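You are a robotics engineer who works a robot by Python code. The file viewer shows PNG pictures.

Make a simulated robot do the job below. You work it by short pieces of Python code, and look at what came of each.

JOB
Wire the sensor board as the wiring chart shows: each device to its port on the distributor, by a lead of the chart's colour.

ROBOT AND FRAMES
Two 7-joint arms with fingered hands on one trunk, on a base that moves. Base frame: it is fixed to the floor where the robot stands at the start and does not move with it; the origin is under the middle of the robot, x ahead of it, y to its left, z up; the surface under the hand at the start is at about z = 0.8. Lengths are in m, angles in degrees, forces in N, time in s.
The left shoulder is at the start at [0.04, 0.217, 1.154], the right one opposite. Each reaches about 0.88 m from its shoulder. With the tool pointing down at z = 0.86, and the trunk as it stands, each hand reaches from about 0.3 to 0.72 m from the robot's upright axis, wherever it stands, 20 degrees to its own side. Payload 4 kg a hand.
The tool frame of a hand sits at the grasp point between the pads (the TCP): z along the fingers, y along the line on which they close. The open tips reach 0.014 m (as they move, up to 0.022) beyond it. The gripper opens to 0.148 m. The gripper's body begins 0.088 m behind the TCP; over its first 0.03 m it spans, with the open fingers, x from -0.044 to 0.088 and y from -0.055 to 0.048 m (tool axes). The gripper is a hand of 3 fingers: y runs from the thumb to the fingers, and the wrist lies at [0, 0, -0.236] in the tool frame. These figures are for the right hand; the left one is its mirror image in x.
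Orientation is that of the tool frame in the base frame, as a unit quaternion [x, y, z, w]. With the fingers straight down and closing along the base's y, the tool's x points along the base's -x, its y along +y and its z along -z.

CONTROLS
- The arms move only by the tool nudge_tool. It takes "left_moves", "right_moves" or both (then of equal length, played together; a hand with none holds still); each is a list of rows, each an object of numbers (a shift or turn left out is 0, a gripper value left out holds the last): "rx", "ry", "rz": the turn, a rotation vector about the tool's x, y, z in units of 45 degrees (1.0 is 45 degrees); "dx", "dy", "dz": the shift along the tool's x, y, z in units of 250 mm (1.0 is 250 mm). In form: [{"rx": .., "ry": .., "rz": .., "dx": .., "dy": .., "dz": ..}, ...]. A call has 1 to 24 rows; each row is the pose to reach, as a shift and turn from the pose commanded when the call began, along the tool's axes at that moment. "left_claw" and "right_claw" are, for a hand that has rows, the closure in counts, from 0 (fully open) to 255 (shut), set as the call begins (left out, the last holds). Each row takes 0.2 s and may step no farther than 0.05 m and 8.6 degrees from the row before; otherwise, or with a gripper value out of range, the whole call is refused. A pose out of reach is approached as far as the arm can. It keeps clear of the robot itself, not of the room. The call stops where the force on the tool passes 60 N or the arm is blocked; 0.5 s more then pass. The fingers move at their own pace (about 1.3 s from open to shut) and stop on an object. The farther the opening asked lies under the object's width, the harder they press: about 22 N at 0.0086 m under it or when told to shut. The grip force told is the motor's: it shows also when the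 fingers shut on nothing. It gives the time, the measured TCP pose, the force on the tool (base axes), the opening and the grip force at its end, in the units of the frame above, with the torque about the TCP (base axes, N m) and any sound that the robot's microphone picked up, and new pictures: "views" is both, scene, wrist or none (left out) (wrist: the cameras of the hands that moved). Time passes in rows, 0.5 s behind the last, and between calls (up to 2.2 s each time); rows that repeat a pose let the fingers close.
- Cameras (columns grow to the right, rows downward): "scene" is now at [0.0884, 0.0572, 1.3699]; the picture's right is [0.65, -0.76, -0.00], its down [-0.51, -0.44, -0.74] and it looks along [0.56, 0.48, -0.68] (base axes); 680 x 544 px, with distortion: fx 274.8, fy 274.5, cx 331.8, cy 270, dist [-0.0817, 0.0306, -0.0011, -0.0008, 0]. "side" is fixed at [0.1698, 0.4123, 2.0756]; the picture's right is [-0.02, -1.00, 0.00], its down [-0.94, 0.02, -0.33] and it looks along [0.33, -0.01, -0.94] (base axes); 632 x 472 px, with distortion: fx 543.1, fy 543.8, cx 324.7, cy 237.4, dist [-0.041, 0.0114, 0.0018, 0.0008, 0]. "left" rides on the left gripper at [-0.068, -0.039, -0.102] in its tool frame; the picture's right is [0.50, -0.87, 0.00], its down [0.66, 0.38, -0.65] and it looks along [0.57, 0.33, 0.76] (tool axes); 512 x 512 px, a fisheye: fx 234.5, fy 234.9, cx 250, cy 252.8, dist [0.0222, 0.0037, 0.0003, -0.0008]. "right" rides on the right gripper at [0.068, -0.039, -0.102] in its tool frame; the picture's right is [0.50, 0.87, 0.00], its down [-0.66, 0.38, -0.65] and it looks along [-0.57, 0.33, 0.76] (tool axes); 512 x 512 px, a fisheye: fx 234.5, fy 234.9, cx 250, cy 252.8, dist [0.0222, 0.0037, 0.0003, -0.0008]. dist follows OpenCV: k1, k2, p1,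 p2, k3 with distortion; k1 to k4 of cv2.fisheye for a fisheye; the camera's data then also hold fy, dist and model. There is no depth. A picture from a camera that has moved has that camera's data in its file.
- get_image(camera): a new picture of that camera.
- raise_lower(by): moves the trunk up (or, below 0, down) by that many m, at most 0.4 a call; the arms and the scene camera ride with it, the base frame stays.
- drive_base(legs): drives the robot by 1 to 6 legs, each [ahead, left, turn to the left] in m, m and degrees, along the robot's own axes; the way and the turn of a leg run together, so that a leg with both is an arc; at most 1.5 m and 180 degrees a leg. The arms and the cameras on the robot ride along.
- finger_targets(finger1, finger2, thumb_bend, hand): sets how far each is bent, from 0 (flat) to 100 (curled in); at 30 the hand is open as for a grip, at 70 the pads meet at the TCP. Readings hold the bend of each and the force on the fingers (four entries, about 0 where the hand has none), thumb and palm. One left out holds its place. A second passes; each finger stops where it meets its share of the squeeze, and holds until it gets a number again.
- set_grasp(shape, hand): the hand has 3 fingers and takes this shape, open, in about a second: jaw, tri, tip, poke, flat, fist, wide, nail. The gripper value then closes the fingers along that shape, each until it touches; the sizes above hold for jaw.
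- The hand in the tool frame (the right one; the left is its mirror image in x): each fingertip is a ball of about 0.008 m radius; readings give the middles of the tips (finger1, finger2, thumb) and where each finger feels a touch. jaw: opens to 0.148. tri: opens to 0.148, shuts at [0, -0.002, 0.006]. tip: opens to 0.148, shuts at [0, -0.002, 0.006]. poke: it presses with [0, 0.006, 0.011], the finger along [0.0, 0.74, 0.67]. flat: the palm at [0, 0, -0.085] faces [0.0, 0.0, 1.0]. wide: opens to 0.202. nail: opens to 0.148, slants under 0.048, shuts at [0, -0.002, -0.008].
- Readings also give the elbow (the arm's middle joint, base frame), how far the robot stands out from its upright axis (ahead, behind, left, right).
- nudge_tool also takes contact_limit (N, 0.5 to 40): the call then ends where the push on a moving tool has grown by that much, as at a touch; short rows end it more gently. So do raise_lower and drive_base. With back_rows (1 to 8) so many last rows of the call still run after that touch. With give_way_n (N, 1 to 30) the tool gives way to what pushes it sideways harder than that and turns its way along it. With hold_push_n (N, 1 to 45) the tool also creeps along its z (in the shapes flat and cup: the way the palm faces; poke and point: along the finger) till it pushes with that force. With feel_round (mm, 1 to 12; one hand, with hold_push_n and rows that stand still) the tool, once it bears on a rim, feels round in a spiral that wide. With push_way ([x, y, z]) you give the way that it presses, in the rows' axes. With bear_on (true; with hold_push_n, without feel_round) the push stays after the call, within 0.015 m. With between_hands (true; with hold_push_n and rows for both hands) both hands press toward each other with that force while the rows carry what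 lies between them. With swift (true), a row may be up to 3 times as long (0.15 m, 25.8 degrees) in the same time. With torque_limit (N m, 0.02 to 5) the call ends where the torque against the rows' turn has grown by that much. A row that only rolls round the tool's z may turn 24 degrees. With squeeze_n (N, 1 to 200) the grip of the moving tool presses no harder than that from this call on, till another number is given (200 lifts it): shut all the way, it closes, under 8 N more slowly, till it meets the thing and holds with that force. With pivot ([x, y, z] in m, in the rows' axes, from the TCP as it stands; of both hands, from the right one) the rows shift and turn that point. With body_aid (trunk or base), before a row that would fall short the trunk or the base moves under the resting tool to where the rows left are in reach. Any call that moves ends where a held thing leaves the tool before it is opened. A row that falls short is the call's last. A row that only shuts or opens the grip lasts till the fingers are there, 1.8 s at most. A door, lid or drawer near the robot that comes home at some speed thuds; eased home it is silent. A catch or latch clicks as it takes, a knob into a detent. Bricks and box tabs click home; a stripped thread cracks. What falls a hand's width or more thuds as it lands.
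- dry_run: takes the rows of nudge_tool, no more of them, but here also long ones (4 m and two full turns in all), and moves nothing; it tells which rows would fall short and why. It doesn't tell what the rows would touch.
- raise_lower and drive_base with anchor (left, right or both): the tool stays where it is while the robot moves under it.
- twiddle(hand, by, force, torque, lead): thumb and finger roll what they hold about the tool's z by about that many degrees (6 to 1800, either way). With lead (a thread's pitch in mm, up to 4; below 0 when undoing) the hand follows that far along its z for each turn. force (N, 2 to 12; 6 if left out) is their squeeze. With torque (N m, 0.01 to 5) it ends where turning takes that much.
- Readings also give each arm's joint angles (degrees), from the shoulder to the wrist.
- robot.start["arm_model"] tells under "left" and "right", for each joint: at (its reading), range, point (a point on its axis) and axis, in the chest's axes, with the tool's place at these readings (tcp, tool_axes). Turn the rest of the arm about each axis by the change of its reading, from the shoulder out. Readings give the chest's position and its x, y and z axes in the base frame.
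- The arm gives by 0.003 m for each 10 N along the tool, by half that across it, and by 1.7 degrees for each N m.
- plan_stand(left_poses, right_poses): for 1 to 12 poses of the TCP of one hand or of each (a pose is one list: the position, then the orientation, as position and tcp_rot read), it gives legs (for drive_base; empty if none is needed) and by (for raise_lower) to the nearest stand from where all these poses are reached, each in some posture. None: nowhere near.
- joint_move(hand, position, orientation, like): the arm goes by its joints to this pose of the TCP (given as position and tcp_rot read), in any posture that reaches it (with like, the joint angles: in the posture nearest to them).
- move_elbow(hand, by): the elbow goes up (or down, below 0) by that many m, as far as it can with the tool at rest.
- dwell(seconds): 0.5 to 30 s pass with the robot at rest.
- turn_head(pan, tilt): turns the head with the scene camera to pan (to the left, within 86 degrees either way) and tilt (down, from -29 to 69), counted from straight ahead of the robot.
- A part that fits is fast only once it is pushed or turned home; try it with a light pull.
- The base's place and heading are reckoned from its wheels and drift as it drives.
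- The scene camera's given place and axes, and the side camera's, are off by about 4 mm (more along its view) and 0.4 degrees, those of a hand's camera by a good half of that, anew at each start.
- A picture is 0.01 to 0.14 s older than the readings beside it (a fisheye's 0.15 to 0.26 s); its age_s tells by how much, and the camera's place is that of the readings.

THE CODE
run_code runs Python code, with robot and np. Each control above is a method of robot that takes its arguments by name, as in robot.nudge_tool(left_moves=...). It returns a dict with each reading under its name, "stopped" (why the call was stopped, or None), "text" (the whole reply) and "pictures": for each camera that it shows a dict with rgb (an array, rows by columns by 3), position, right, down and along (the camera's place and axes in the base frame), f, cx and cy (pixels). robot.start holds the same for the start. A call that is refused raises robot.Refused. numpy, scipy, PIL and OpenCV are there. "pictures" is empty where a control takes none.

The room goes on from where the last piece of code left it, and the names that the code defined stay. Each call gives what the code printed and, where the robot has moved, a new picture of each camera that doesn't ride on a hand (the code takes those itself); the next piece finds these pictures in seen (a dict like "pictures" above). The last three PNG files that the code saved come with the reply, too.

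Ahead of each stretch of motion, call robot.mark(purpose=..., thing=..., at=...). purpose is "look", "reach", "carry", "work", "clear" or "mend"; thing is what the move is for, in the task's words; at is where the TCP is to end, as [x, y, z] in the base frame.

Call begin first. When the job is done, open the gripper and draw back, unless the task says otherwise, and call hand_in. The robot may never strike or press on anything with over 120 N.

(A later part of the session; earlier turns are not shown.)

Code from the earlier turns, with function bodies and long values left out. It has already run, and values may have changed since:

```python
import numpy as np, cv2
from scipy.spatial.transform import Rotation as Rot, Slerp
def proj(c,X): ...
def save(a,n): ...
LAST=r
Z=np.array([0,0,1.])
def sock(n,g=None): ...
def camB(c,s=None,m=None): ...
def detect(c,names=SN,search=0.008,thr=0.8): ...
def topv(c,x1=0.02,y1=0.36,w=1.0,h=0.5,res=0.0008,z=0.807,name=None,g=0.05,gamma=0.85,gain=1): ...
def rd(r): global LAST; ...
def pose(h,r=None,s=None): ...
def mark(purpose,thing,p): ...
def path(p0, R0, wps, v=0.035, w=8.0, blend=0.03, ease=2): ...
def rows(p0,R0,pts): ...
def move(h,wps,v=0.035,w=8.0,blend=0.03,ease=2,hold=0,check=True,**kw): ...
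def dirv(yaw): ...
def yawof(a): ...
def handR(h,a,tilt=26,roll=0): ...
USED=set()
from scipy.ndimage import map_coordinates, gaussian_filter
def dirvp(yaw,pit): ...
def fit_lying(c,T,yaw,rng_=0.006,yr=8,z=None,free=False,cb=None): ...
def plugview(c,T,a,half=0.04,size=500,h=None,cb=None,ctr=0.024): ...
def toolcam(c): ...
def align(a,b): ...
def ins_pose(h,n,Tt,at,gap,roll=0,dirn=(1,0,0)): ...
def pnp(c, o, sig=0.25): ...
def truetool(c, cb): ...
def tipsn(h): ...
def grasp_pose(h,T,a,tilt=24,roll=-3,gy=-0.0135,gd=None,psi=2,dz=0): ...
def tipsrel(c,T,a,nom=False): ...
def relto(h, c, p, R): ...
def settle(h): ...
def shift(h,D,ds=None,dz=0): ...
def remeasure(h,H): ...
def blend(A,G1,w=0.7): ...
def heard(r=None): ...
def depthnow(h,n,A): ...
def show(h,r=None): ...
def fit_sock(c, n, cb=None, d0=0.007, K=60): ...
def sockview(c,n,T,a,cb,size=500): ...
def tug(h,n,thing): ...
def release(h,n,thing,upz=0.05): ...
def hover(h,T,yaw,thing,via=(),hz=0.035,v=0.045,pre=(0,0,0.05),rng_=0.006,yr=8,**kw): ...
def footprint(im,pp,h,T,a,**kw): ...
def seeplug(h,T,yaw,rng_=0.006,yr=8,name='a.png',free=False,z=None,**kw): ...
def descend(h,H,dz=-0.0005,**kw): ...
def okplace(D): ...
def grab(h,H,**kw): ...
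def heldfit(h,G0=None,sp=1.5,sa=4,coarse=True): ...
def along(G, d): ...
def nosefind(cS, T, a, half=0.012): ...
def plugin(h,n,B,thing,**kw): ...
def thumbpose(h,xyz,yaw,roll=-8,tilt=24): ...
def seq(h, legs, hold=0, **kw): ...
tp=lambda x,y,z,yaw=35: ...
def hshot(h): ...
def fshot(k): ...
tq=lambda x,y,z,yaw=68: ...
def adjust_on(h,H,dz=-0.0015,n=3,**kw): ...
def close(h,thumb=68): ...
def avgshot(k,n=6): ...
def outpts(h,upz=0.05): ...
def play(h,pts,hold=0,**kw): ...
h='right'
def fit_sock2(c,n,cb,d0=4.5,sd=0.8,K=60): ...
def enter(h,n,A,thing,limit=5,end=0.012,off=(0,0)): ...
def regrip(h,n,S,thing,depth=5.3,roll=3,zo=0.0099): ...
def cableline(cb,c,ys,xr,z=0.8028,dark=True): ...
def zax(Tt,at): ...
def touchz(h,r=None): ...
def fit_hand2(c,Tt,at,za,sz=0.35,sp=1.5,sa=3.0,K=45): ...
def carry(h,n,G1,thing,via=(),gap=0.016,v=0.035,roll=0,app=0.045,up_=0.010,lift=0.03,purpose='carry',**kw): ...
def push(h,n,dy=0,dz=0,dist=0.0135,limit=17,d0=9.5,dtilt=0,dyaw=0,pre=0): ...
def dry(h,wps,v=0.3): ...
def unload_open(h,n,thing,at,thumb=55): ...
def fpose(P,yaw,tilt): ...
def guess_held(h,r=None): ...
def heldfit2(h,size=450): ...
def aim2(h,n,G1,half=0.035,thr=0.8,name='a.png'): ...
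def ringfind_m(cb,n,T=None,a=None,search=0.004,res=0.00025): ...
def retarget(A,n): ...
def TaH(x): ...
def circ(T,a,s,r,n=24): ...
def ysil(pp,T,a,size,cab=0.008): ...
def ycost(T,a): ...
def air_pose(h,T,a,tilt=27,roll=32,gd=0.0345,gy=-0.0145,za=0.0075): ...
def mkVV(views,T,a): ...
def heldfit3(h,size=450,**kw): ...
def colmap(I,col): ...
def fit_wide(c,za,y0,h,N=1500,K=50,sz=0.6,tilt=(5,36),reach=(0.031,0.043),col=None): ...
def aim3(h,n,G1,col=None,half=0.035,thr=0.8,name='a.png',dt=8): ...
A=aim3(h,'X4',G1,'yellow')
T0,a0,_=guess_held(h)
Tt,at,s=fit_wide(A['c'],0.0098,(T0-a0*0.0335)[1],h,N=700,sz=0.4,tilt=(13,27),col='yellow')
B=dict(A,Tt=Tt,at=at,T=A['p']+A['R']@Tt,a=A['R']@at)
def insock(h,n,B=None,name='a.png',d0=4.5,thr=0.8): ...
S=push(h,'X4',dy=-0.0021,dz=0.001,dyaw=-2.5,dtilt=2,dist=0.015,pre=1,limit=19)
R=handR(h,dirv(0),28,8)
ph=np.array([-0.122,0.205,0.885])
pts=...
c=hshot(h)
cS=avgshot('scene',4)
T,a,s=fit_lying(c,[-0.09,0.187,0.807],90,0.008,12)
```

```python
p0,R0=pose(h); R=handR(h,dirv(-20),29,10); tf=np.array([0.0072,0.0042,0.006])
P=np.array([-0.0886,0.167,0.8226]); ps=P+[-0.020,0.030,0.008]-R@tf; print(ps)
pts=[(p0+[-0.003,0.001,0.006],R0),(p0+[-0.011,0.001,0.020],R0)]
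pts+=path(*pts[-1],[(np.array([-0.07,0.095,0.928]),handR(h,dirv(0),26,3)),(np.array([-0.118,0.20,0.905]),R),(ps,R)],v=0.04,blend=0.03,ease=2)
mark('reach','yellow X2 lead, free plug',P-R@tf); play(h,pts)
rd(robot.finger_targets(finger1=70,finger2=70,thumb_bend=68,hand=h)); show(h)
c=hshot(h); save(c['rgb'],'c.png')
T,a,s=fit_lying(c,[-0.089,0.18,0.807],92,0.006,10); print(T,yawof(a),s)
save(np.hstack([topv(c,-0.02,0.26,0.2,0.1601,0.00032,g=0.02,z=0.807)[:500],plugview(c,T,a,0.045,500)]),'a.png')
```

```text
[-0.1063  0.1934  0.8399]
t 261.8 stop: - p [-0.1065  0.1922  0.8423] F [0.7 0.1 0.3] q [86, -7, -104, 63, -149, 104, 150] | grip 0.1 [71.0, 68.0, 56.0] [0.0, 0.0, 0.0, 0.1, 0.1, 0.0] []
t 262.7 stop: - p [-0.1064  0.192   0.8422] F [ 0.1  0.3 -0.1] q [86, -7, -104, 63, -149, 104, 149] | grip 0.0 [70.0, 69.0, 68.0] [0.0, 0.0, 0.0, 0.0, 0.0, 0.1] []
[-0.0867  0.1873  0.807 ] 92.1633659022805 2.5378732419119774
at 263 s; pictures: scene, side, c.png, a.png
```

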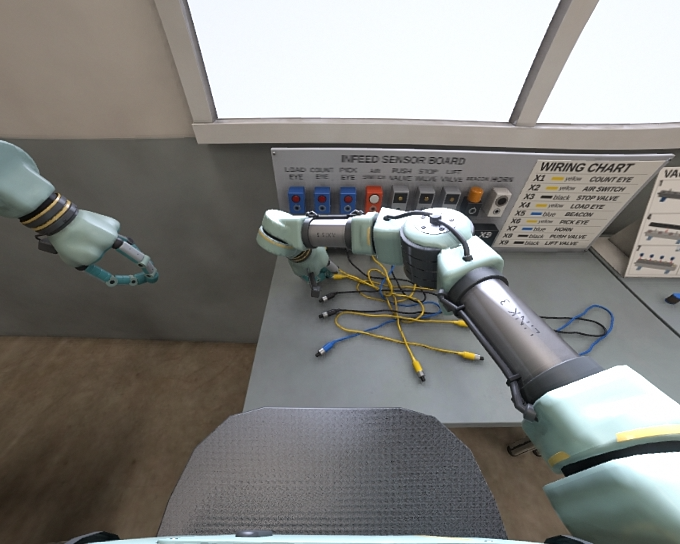

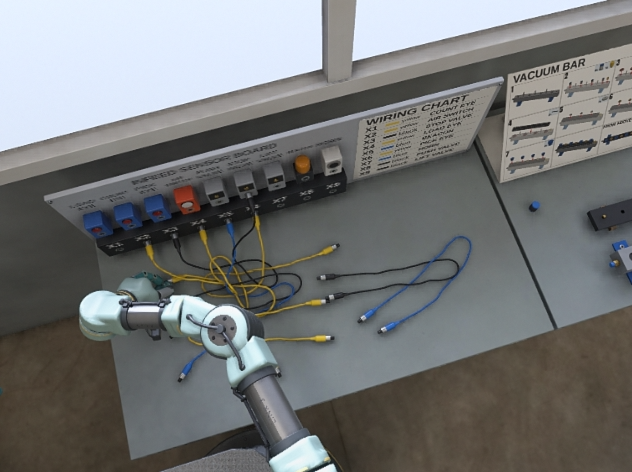

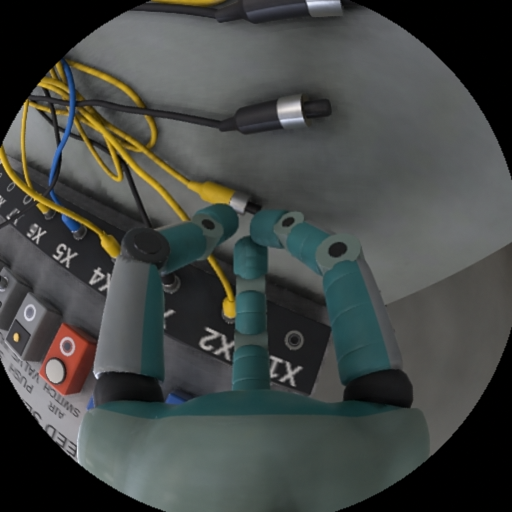

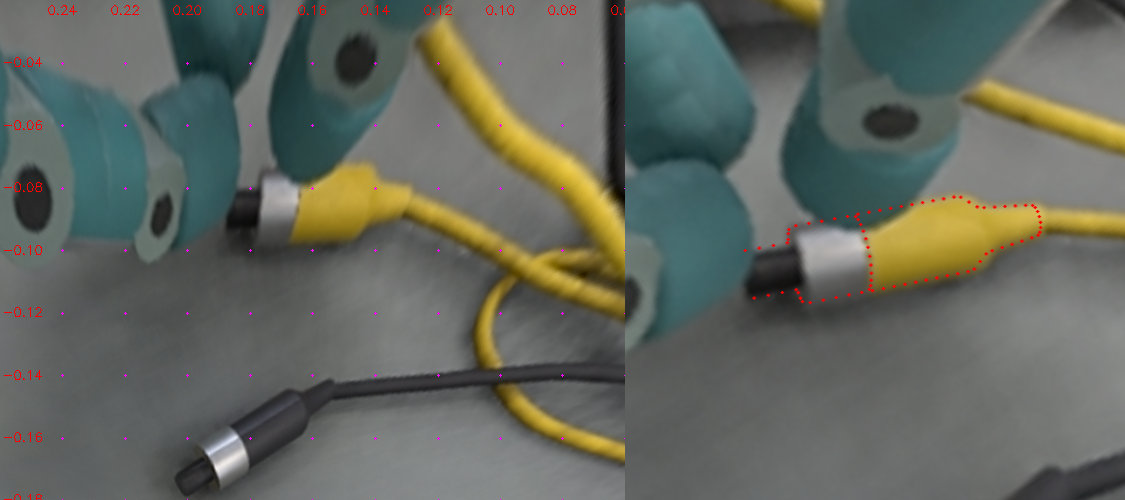

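```python
p0,R0=pose(h); tf=np.array(LAST['right_fingertips'][0])*0.5+0.5*np.array([0.0072,0.0042,0.006]); F0=toolcam(c)[0]+toolcam(c)[1]@tf; P=np.array([-0.0875,0.1735,0.8219]); d=P-F0; print(F0,d)
play(h,[(p0+d*[f,f,0]+[0,0,d[2]+z],R0) for f,z in [(0.15,0.007),(0.45,0.005),(0.8,0.004),(1,0.0035),(1,0.0012)]])
p0,R0=pose(h); mark('work','yellow X2 lead, free plug',p0+[-0.018,0.08,0])
pts=[(p0+[0,0,-z],R0) for z in (0.001,0.002,0.002)]+[(p0+[-2.6*s*s,s,-0.002],R0) for s in (0.002,0.007,0.015,0.025,0.036,0.047,0.058,0.068,0.076,0.081,0.083)]
print(robot.dry_run(right_moves=rows(p0,R0,pts))['text'][:200])
rd(robot.nudge_tool(right_moves=rows(p0,R0,pts),hold_push_n=4,push_way=[float(x) for x in R0.T@np.array([0,0,-1.])])); show(h)
c=hshot(h); cS=fshot('scene'); topv(cS,0.05,0.34,0.5,0.36,0.0005,name='b.png',g=0.02); save(c['rgb'],'a.png')
```

```text
[-0.1082  0.1957  0.833 ] [ 0.0207 -0.0222 -0.0111]
t 264.0 stop: - p [-0.087   0.1718  0.8318] F [-1.6  0.7  1.4] q [84, -5, -104, 59, -149, 101, 147] | grip 0.0 [70.0, 70.0, 68.0] [0.0, 0.1, 0.0, 0.0, 0.0, 0.0] []
every row is in reach
right fingertips at the last pose, as now bent (base frame): [[0.477, 0.866, 0.82], [0.49, 0.866, 0.826], [0.483, 0.85, 0.825]]
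t 267.5 stop: - p [-0.1035  0.2544  0.8173] F [0.3 0.  0.6] q [81, -20, -104, 40, -148, 99, 144] | grip 0.0 [69.0, 70.0, 68.0] [0.1, 0.0, 0.0, 0.0, 0.0, 0.1] []
at 267 s; pictures: scene, side, b.png, a.png
```

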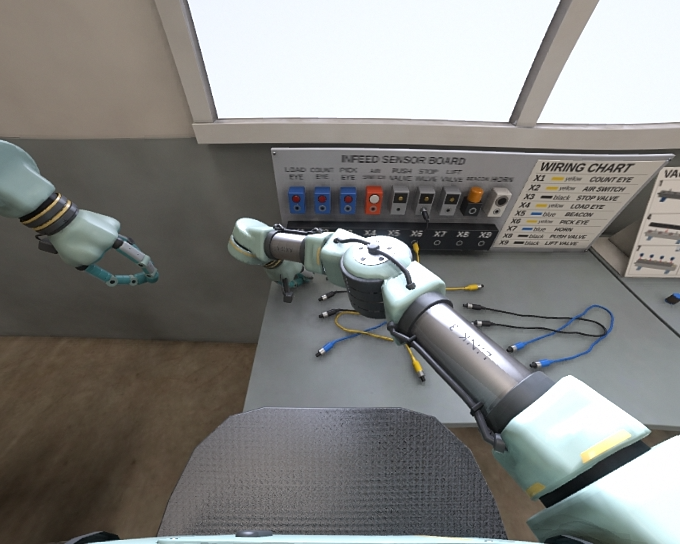

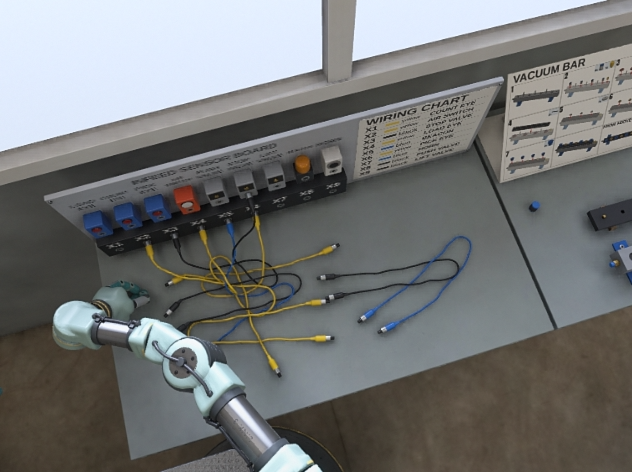

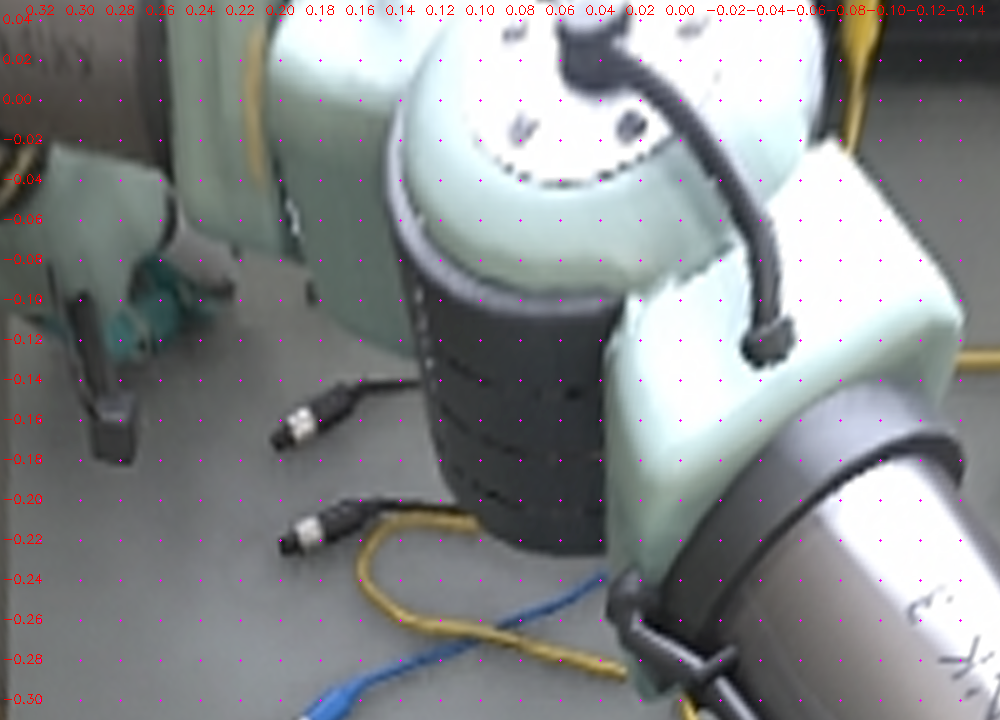

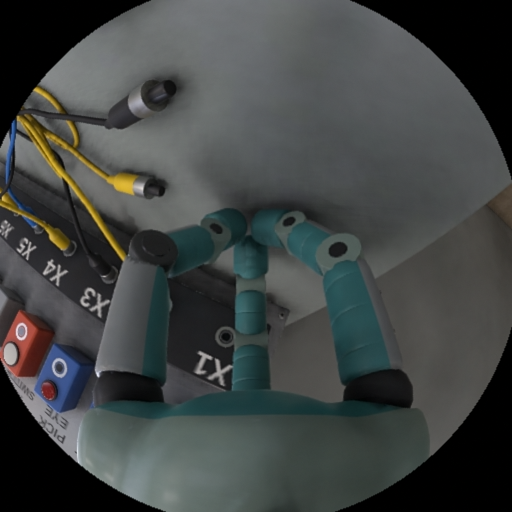

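```python
cD=avgshot('side',5); T,a,s=fit_lying(c,[-0.096,0.186,0.807],100,0.008,14); print(T,yawof(a),s,toolcam(c)[0],pose(h)[0])
T2,a2,s2=fit_lying(cD,T,yawof(a),0.006,10); print(T2,yawof(a2),s2)
save(np.hstack([plugview(c,T,a,0.045,500),plugview(cD,T,a,0.07,500)]),'a.png')
```

```text
[-0.0958  0.1865  0.807 ] 101.90806911750254 2.7583009053414487 [-0.1037  0.2551  0.8191] [-0.1035  0.2544  0.8173]
[-0.0983  0.1877  0.807 ] 100.00047973382873 2.824601624436076
at 267 s; pictures: a.png
```

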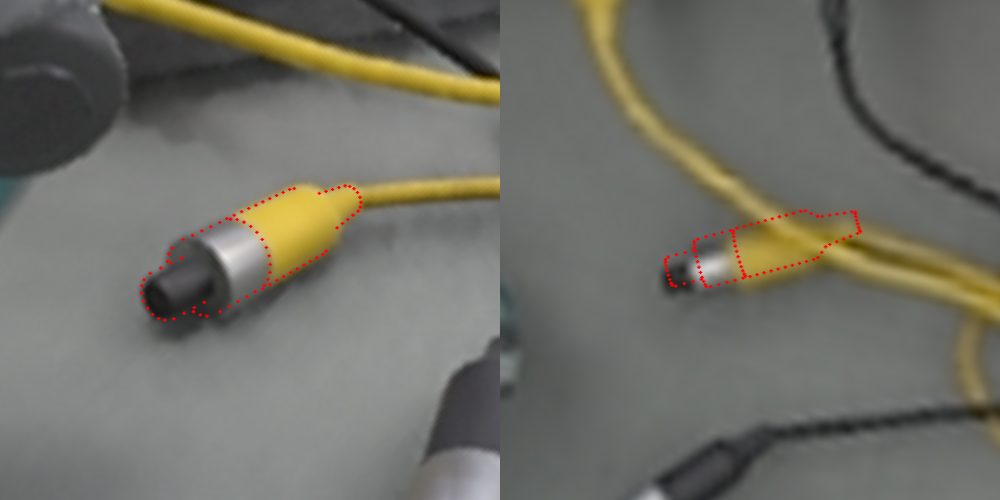

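```python
T=np.array([-0.0968,0.187,0.807]); a=dirv(101); kw=dict(psi=-3,gy=-0.014,gd=0.0345)
pg,R=grasp_pose(h,T,a,**kw); ph=pg+a*0.042+[-0.004,0,0.042]; print(pg,ph); mark('reach','yellow X2 lead, free plug',pg)
p0,R0=pose(h)
play(h,path(p0,R0,[(p0+[-0.008,0,0.03],R0),(np.array([-0.13,0.235,0.875]),handR(h,dirv(45),24)),(ph+[-0.008,0.008,0.008],handR(h,dirv(98),24)),(ph,R)],v=0.04,blend=0.02,ease=2))
rd(robot.finger_targets(finger1=70,finger2=70,thumb_bend=56,hand=h)); show(h)
H=seeplug(h,T,101,0.005,8,**kw); save(H['c']['rgb'],'c.png')
```

```text
[-0.1032  0.1474  0.8174] [-0.1152  0.1886  0.8594]
t 271.7 stop: - p [-0.1152  0.189   0.8603] F [ 0.3  0.6 -0.7] q [84, 8, -93, 50, -95, 86, 0] | grip 0.0 [69.0, 70.0, 68.0] [0.1, 0.0, 0.1, 0.0, 0.0, 0.1] []
t 272.6 stop: - p [-0.1152  0.189   0.8604] F [0.1 0.1 0. ] q [84, 8, -93, 50, -95, 86, 0] | grip 0.0 [69.0, 70.0, 56.0] [0.1, 0.1, 0.0, 0.0, 0.0, 0.1] []
plug [-0.0984  0.1885  0.8064] yaw 101.8 pitch 0.0 s 2.76 []
at 273 s; pictures: scene, side, a.png, c.png
```

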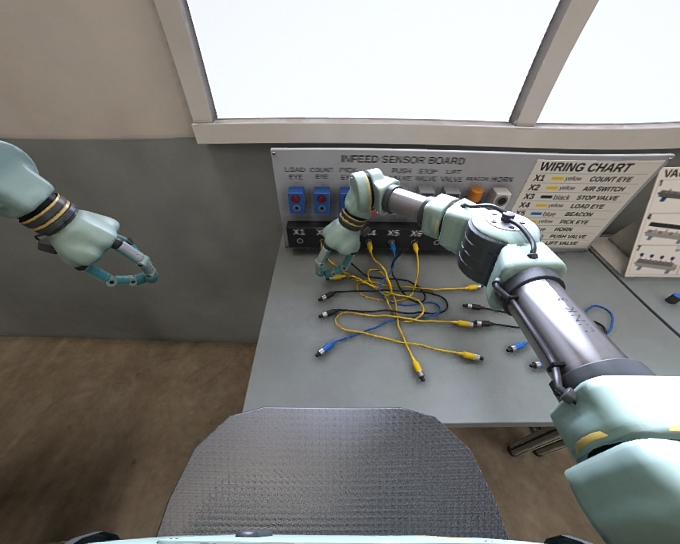

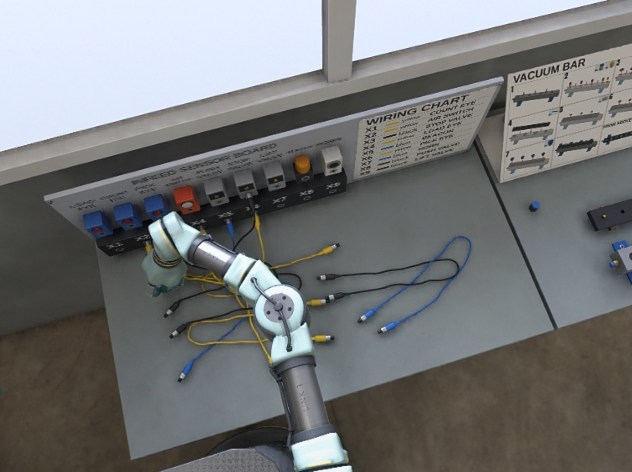

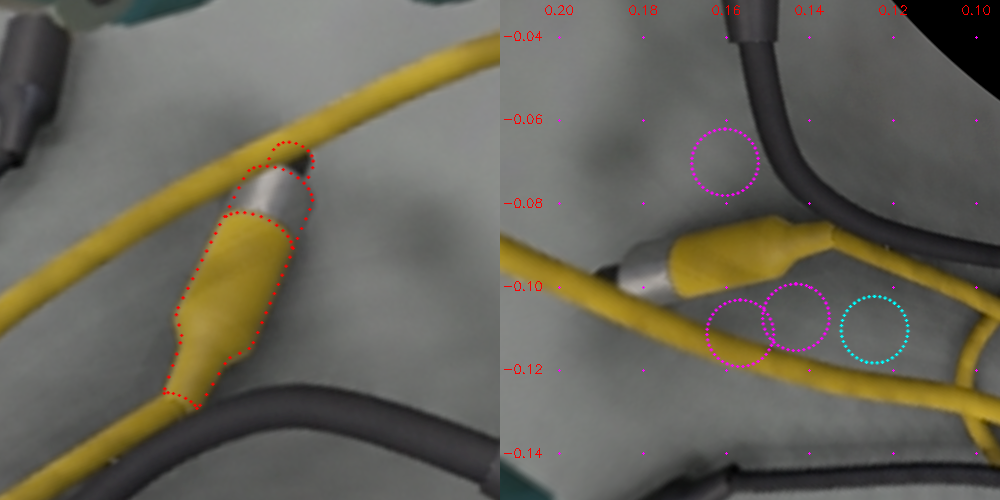

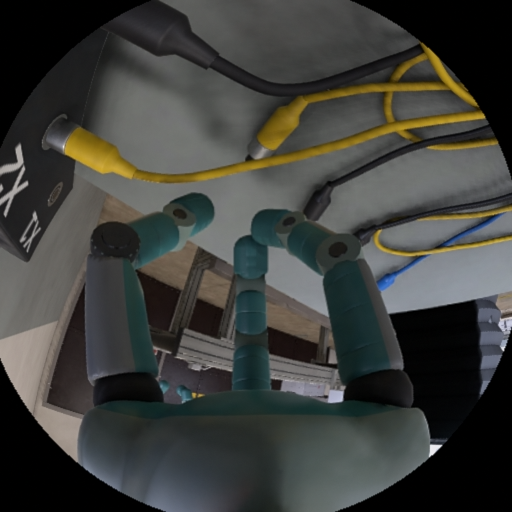

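```python
c=H['c']; cb=camB(c); cbD=camB(cD); ymD=colmap(cD['rgb'],'yellow'); ym=colmap(c['rgb'],'yellow')
def ray(cb,u,v):
    K=np.array([[cb['f'],0,cb['cx']],[0,cb.get('fy',cb['f']),cb['cy']],[0,0,1.]]); x=cv2.fisheye.undistortPoints(np.array([[[u,v]]],float),K,np.array(cb['dist'],float)[:4])[0,0]
    d=x[0]*np.array(cb['right'])+x[1]*np.array(cb['down'])+np.array(cb['along']); return d/np.linalg.norm(d)
for u,v in [(140,176),(170,178),(200,176),(230,171),(270,162),(310,149),(350,136),(420,121),(460,116)]:
    w=ym[v-6:v+7,u]; vv=(w*np.arange(v-6,v+7)).sum()/w.sum(); d=ray(cb,u,vv); t=np.arange(0.05,0.2,0.0005); X=cb['position']+t[:,None]*d; X=X[(X[:,2]>0.812)&(X[:,2]<0.866)]
    uv=proj(cbD,X); y=map_coordinates(ymD,[uv[:,1],uv[:,0]],order=1); k=np.argmax(gaussian_filter(y,3)); print(u,X[k],round(float(y[k]),2))
```

```text
140 [-0.0476  0.1924  0.8594] 0.72
170 [-0.0605  0.1872  0.8557] 0.68
200 [-0.0709  0.1782  0.8519] 0.65
230 [-0.0797  0.1687  0.8468] 0.68
270 [-0.0913  0.156   0.8392] 0.69
310 [-0.1013  0.1409  0.8321] 0.99
350 [-0.1043  0.1212  0.8347] 0.93
420 [-0.1165  0.0902  0.8274] 0.99
460 [-0.125   0.0701  0.8235] 0.99
at 273 s; pictures: none, as the robot has not moved
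```

```python
kw=dict(psi=-2,gy=-0.0145,gd=0.0345)
pg,R=grasp_pose(h,H['T'],H['a'],**kw); pg,R=relto(h,H['c'],pg,R); a=H['a']; l=np.cross(Z,a); print(pg)
pts=[(pg+a*s+l*b+[0,0,z],R) for s,b,z in [(0.041,0.003,0.036),(0.040,0.003,0.024),(0.038,0.002,0.012),(0.033,0.001,0.005),(0.025,0,0.003),(0.016,0,0.003),(0.008,0,0.0025),(0.002,0,0.0015),(0,0,-0.001)]]
play(h,pts,hold=1); D=remeasure(h,H); save(np.hstack([D['im'],cv2.resize(D['c']['rgb'],(450,450))]),'a.png'); print(okplace(D))
```

```text
[-0.1055  0.1485  0.8179]
t 274.8 stop: - p [-0.1041  0.1481  0.8175] F [-0.8  0.5  1.4] q [80, 10, -93, 46, -95, 84, -7] | grip 0.5 [70.0, 70.0, 56.0] [1.7, 0.1, 0.0, 0.1, 0.0, 0.0] []
plug [-0.0972  0.1849  0.8074] yaw 100.7 s 2.19, axial vs hover -3.8 tips s,l,u [[41.4, 18.6, 2.3], [27.5, 19.7, 8.5], [32.2, -21.3, 5.6]]
True
at 275 s; pictures: scene, side, a.png
```

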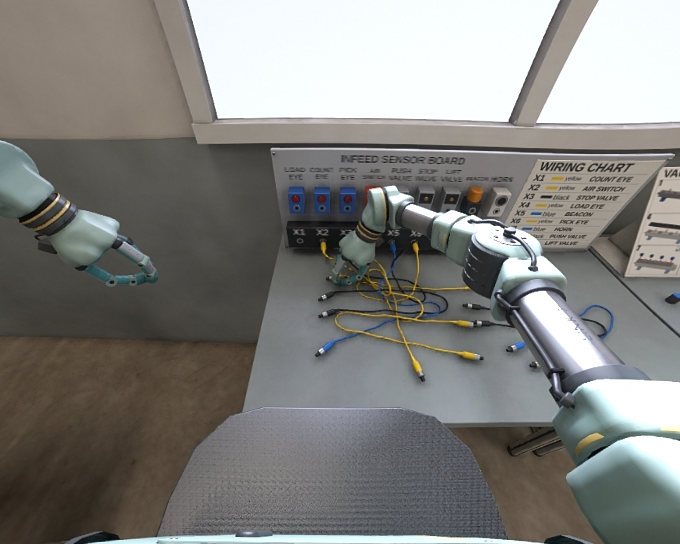

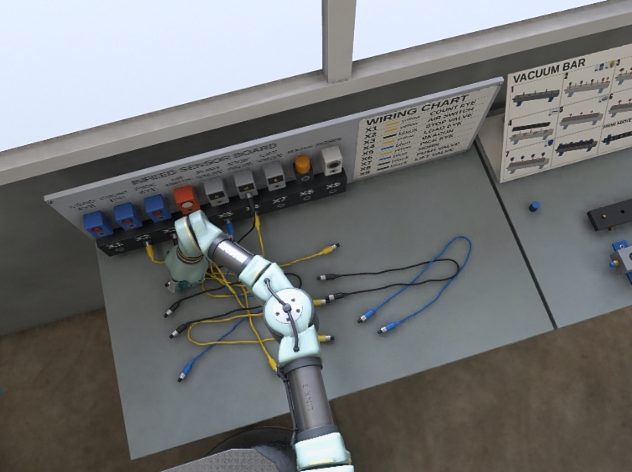

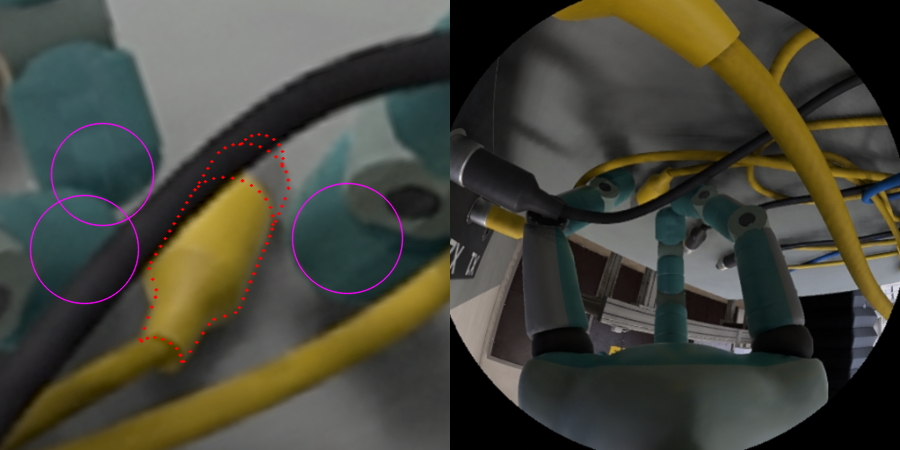

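```python
def close(h,col=None,thumb=68):
    rd(robot.finger_targets(thumb_bend=thumb,hand=h))
    if LAST[h+'_grasp_force']<17: rd(robot.dwell(seconds=0.5))
    show(h); print(LAST[h+'_fingertips'],LAST.get(h+'_touch'))
    return heldfit3(h,450,col=col,N=900,tilt=(16,30))
G1=close(h,'yellow'); save(G1['im'],'a.png')
```

```text
t 276.1 stop: - p [-0.1045  0.1486  0.8177] F [0.3 0.8 3.1] q [80, 10, -93, 46, -95, 84, -7] | grip 22.7 [68.0, 68.0, 68.0] [12.7, 11.0, 0.1, 0.1, 22.0, 0.0] []
[[0.0076, 0.0094, 0.0074], [-0.0072, 0.0087, 0.0073], [-0.0003, -0.0148, 0.0074]] [[0.0066, 0.0048, 0.0086], [-0.0074, 0.0045, 0.0127], [0.0001, -0.0102, 0.0079]]
s0,y,za,tilt,yaw [([20.6, -6.3, 12.1, 17.1, 2.6], -2.8), ([21.6, -5.2, 13.5, 22.6, 7.8], 7.2), ([25.5, -4.7, 11.7, 29.0, 7.0], 19.9)]
held [-19.6  -5.3  18.2] [-0.955  0.046  0.294] za 12.1 s 1.78 nose [-0.1054  0.1747  0.8085] yaw 106.6 pitch 6.7 tips [[28.5, 16.1, 2.1], [14.4, 14.8, 6.6], [22.1, -8.4, 4.7]] tz 0.0097 tilt 17.1 reach 23.8
at 276 s; pictures: scene, side, a.png
```

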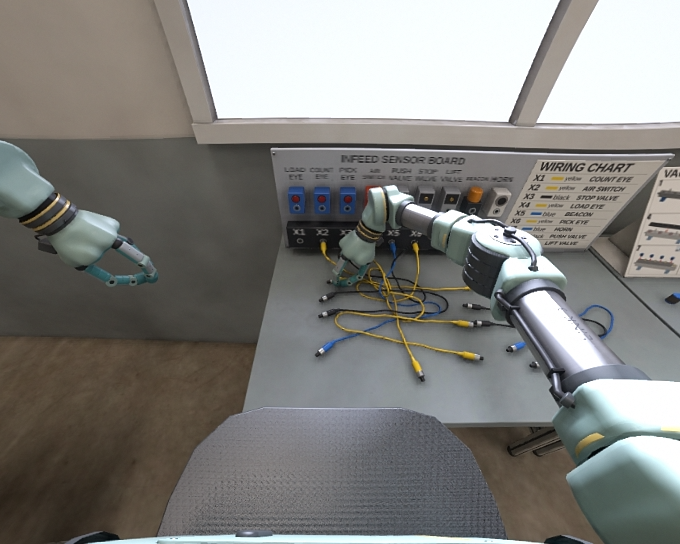

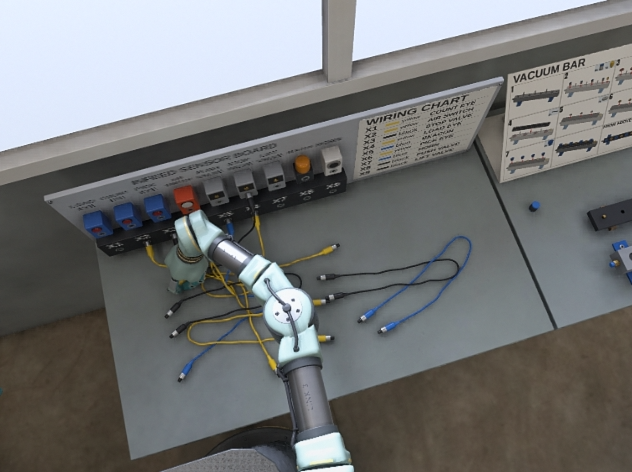

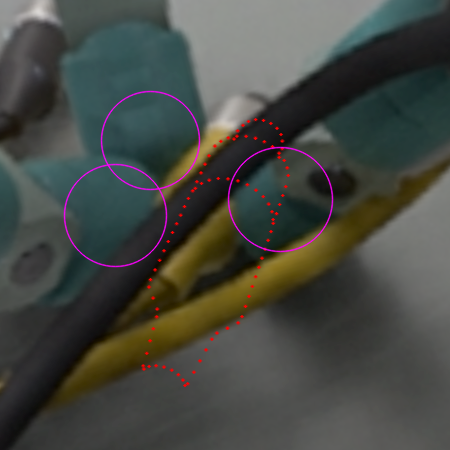

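```python
def carry(h,n,G1,thing,via=(),col=None,gap=0.016,v=0.035,roll=0,app=0.045,up_=0.010,lift=0.0,purpose='carry',**kw):
    p,R=pose(h); pi_,Ri=ins_pose(h,n,G1['Tt'],G1['at'],gap,roll); mark(purpose,thing,pi_)
    wps=([(p+[0,0,lift],R)] if lift else [])+[(np.array(a,float),handR(h,dirv(y),24)) for a,y in via]+[(pi_+[-app,0,up_],Ri),(pi_,Ri)]
    move(h,wps,v=v,ease=3,hold=1,**kw); show(h)
    if LAST['stopped']: return None
    print('touch',LAST.get(h+'_touch'),LAST[h+'_fingertips'])
    return aim3(h,n,G1,col)
G1.update(Tt=np.array([-0.030,-0.0045,0.0247]),at=np.array([-0.92,-0.01,0.392]))
A=carry(h,'D4',G1,'yellow X2 lead to AIR SWITCH',via=[((-0.110,0.162,0.823),103),((-0.130,0.195,0.835),103),((-0.148,0.19,0.885),85),((-0.145,0.125,0.965),35)],col='yellow',roll=2,app=0.04,up_=0,v=0.035,blend=0.02)
```

```text
t 280.4 stop: - p [-0.0536  0.0684  0.9814] F [-1.8 -0.3 -1. ] q [98, 18, -95, 74, -131, 95, 118] | grip 22.0 [68.0, 68.0, 68.0] [11.3, 11.3, 0.0, 0.0, 21.7, 0.0] []
touch [[0.0066, 0.005, 0.0081], [-0.0069, 0.0048, 0.0124], [0.0001, -0.0096, 0.0079]] [[0.0072, 0.0101, 0.007], [-0.0072, 0.0087, 0.0073], [-0.0004, -0.0144, 0.0074]]
s0,y,za,tilt,yaw [([32.5, -2.3, 11.7, 18.8, 0.5], -102.5), ([32.3, -2.3, 11.7, 18.6, 0.5], -102.3), ([32.7, -1.9, 11.9, 18.3, 1.4], -101.9)]
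socks [] rms 0.00 | touch z 0.0095 (at grip 0.0097) za 11.7 | fit [-30.7  -2.   22.2] [-0.947  0.009  0.322] za 11.7 s 2.55 | at grip [-30.   -4.5  24.7] [-0.92  -0.01   0.392]
  tip-socket mm [-18.    0.5   1.9] yaw 1.2 pitch 3.5 | true tcp [-0.0548  0.0684  0.9817] tilt if level 18.8, reach 36.2
target D4 [ 0.  -1.7  1. ] sc 0.76 vis 0.39
  rms 0.03 left [0.  0.  0.1] tip-socket [-18.7   2.    1.3] yaw 1.2 pitch 3.4 true tcp [-0.0556  0.0698  0.9811]
at 280 s; pictures: scene, side, a.png
```

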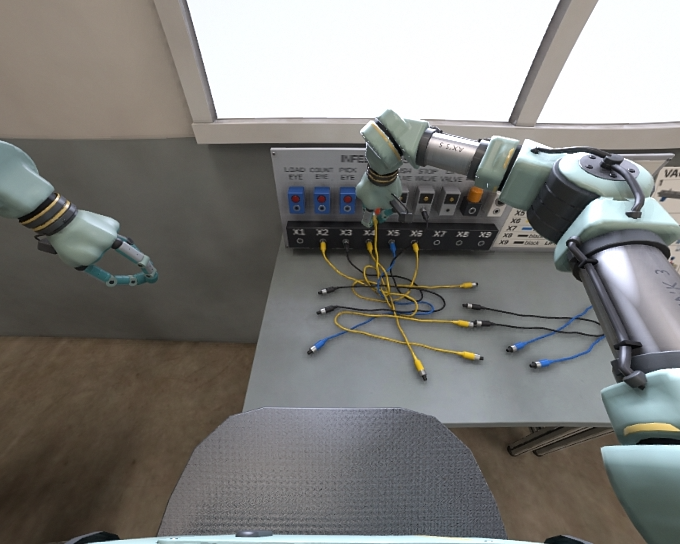

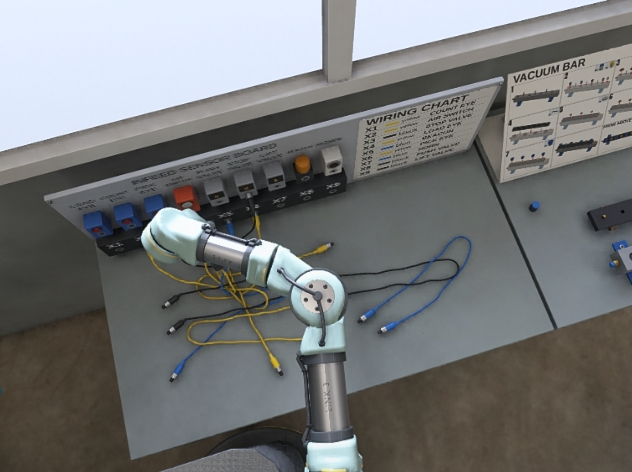

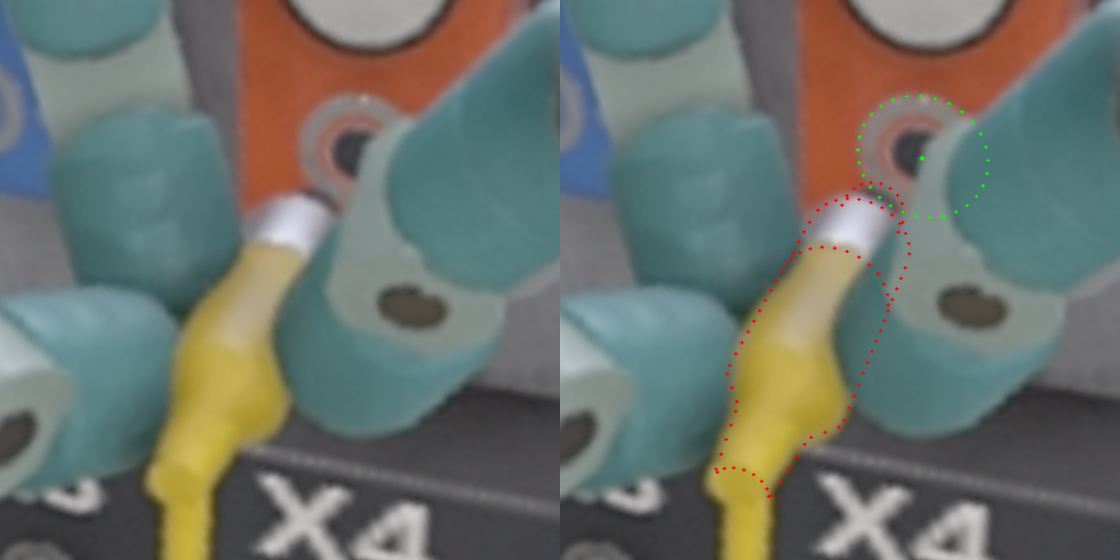

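```python
def keep_pitch(A,dp):
    return dict(A,a=dirvp(yawof(A['a']),np.degrees(np.arcsin(A['a'][2]))-dp))
S=enter(h,'D4',keep_pitch(A,2),'yellow X2 lead in AIR SWITCH'); print('tz',touchz(h),LAST['right_fingertips'])
```

```text
t 283.4 stop: stopped in row 12 (right hand): the force on the tool changed by as much as p [-0.0308  0.0682  0.9803] F [-0.9 -0.  -0.1] q [98, 15, -94, 64, -128, 94, 113] | grip 22.0 [68.0, 68.0, 68.0] [11.2, 10.9, 0.0, 0.1, 21.9, 0.0] []
['X1', 'X7', 'D3'] true tcp [-0.0312  0.0688  0.9811] read [-0.0308  0.0682  0.9803]
 by the hold: tip-socket [5.5 0.4 0.7] yaw 0.3 pitch 2.3
 with depth prior [([4.7, -0.9, 0.9, -0.4, 0.3], -135.4), ([4.7, -0.9, 1.0, -0.4, 0.3], -135.4)]
 in hand [-29.9  -2.8  22.2] [-0.938 -0.01   0.346] [[0.0071, 0.0048, 0.0074], [-0.0063, 0.005, 0.0131], [0.0001, -0.0101, 0.0081]]
tz 0.009533333333333333 [[0.0072, 0.0101, 0.007], [-0.0072, 0.0087, 0.0073], [-0.0004, -0.0144, 0.0074]]
at 283 s; pictures: scene, side, a.png
```

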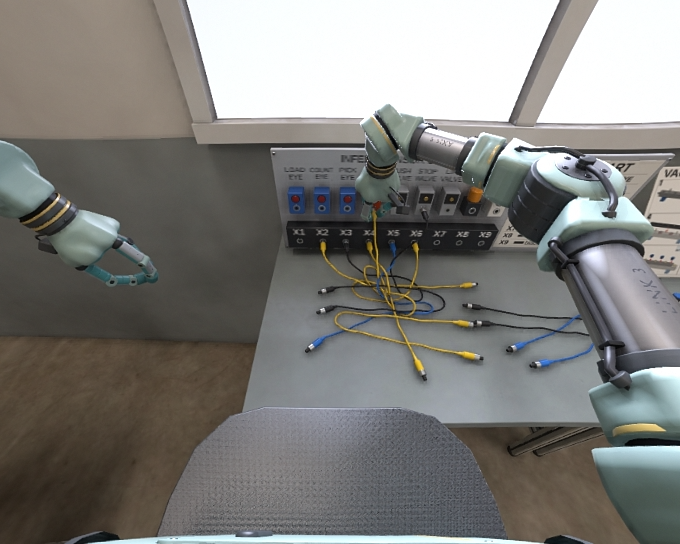

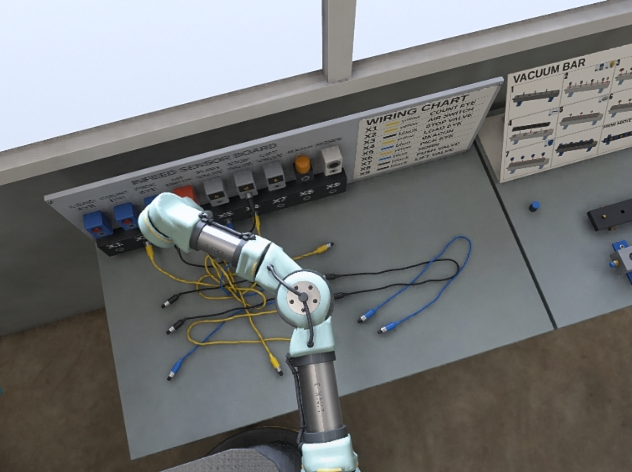

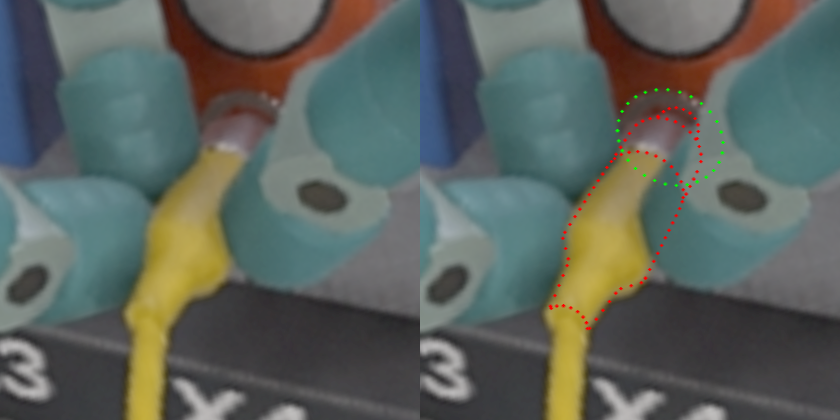

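```python
S=push(h,'D4',dy=-0.0003,dz=0.001,dtilt=4.5,dist=0.015,pre=1,limit=21); print(S['snap'],touchz(h),LAST['right_fingertips'],LAST['right_torque'])
```

```text
tilt to 25.6344768050719
t 285.9 stop: - p [-0.0241  0.0686  0.9813] F [-16.7  -0.6  -1.2] q [97, 15, -94, 65, -131, 91, 116] | grip 24.1 [67.0, 69.0, 68.0] [12.3, 11.9, 0.1, 0.0, 23.2, 0.1] ['heard: snap']
['X1', 'X7'] true tcp [-0.0246  0.0686  0.9811] read [-0.0241  0.0686  0.9813]
 with depth prior [([9.6, -0.8, 0.4, -0.2, -0.1], -131.0), ([9.6, -0.7, 0.7, -0.2, 0.1], -131.0)]
 in hand [-26.8  -2.3  23.6] [-0.911 -0.003  0.411] [[0.0078, 0.0055, 0.0082], [-0.005, 0.0053, 0.0141], [0.0002, -0.0089, 0.0075]]
True 0.009933333333333334 [[0.009, 0.0098, 0.0067], [-0.0052, 0.0086, 0.007], [-0.0004, -0.0144, 0.0074]] [-0.03, 0.23, -0.1]
at 286 s; pictures: scene, side, a.png
```

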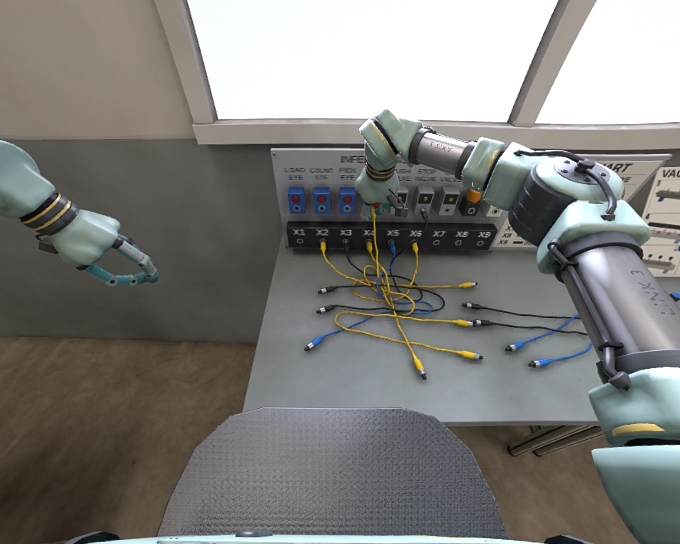

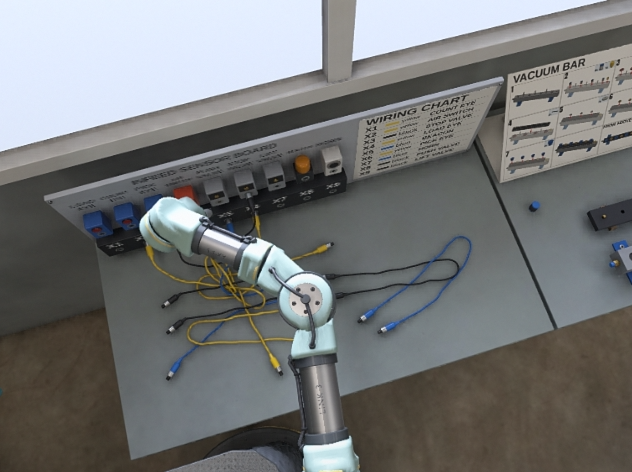

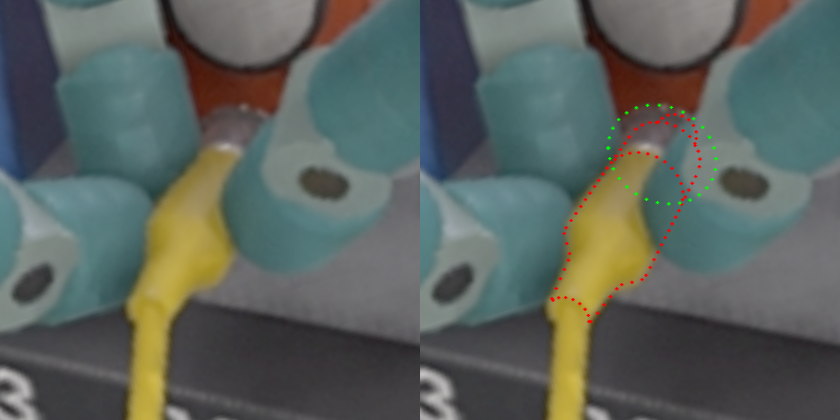

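```python
cS=avgshot('scene',4); topv(cS,0.03,0.34,0.86,0.5,0.0007,name='b.png')
def dry(h,wps,v=0.3,pr=True):
    p0,R0=pose(h); pts=[]; p,R=p0,R0
    for q,Q in wps:
        q=np.array(q,float); rv=Rot.from_matrix(R.T@Q).as_rotvec(); n=max(1,int(np.ceil(np.degrees(np.linalg.norm(rv))/35)),int(np.ceil(np.linalg.norm(q-p)/0.15)))
        pts+=[(p+(q-p)*f,R@Rot.from_rotvec(f*rv).as_matrix()) for f in np.arange(1,n+1)/n]; p,R=q,Q
    d=robot.dry_run(**{h+'_moves':rows(p0,R0,pts)}); print(len(pts),d['text'].split('\nright fingertips')[0].split('\nleft fingertips')[0][:700]); return d
HR=lambda y,h='right':handR(h,dirv(y),24)
for nm,T,yaw in [('Y1a',(-0.125,-0.24),-86),('Y3a',(-0.243,-0.178),-95),('Y3b',(-0.335,-0.172),-100)]:
    pg,R=grasp_pose(h,np.array([*T,0.807]),dirv(yaw)); print(nm,'short'); dry(h,[((-0.15,0.0,1.0),HR(0)),(pg+[0,0,0.08],R),(pg,R)])
    print(nm,'long'); dry(h,[((-0.16,0.05,1.0),HR(30)),((-0.25,-0.05,0.97),HR(140)),(pg+[0,0,0.08],R),(pg,R)])
print(robot.start['arm_model']['right'])
```

```text
Y1a short
5 every row is in reach
Y1a long
10 right hand would fall short: row 7, 8, 9 (row 7: joint 5, 7 at its end (1 is at the shoulder); short by 0.011 m and 68.0 degrees; another posture of the arm reaches the last pose; with body_aid the robot looks for a place from which the rows are in reach)
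Y3a short
5 right hand would fall short: row 4, 5 (row 4: joint 5, 7 at its end (1 is at the shoulder); short by 0.042 m and 21.0 degrees; another posture of the arm reaches the last pose; with body_aid the robot looks for a place from which the rows are in reach)
Y3a long
10 right hand would fall short: row 7, 8, 9, 10 (row 7: joint 5, 7 at its end (1 is at the shoulder); short by 0.008 m and 87.0 degrees; another posture of the arm reaches the last pose; with body_aid the robot looks for a place from which the rows are in reach)
Y3b short
5 right hand would fall short: row 3, 4, 5 (row 3: joint 5, 7 at its end (1 is at the shoulder); short by 0.007 m and 3.0 degrees; another posture of the arm reaches the last pose; with body_aid the robot looks for a place from which the rows are in reach)
Y3b long
10 right hand would fall short: row 7, 8, 9, 10 (row 7: joint 5, 7 at its end (1 is at the shoulder); short by 0.011 m and 99.0 degrees; another posture of the arm reaches the last pose; with body_aid the robot looks for a place from which the rows are in reach)
{'at': [122.48, 5.1, -76.06, 84.74, -109.43, 136.75, 127.12], 'range': [[-66.0, 170.0], [-23.0, 147.0], [-147.0, 147.0], [2.0, 144.0], [-164.0, 164.0], [-164.0, 164.0], [-172.0, 172.0]], 'point': [[0.0361, -0.1482, 0.0007], [0.0361, -0.2184, 0.0006], [0.128, -0.2282, 0.0595], [0.3406, -0.2222, 0.2045], [0.3676, -0.1427, 0.2465], [0.3714, 0.0375, 0.303], [0.3716, 0.0377, 0.248]], 'axis': [[0.0, -1.0, -0.0016], [0.5398, 0.0013, -0.8418], [0.8385, -0.0898, 0.5375], [-0.5419, -0.2413, 0.805], [0.0197, 0.954, 0.2992], [-0.5201, 0.6921, -0.5005], [0.005, 0.0033, -1.0]], 'slides': [False, False, False, False, False, False, False], 'tcp': [0.3726, 0.0383, 0.0673], 'tool_axes': [[-1.0, -0.0001, -0.005], [-0.0001, 1.0, 0.0033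], [0.005, 0.0033, -1.0]]}
at 286 s; pictures: scene, side, b.png
```

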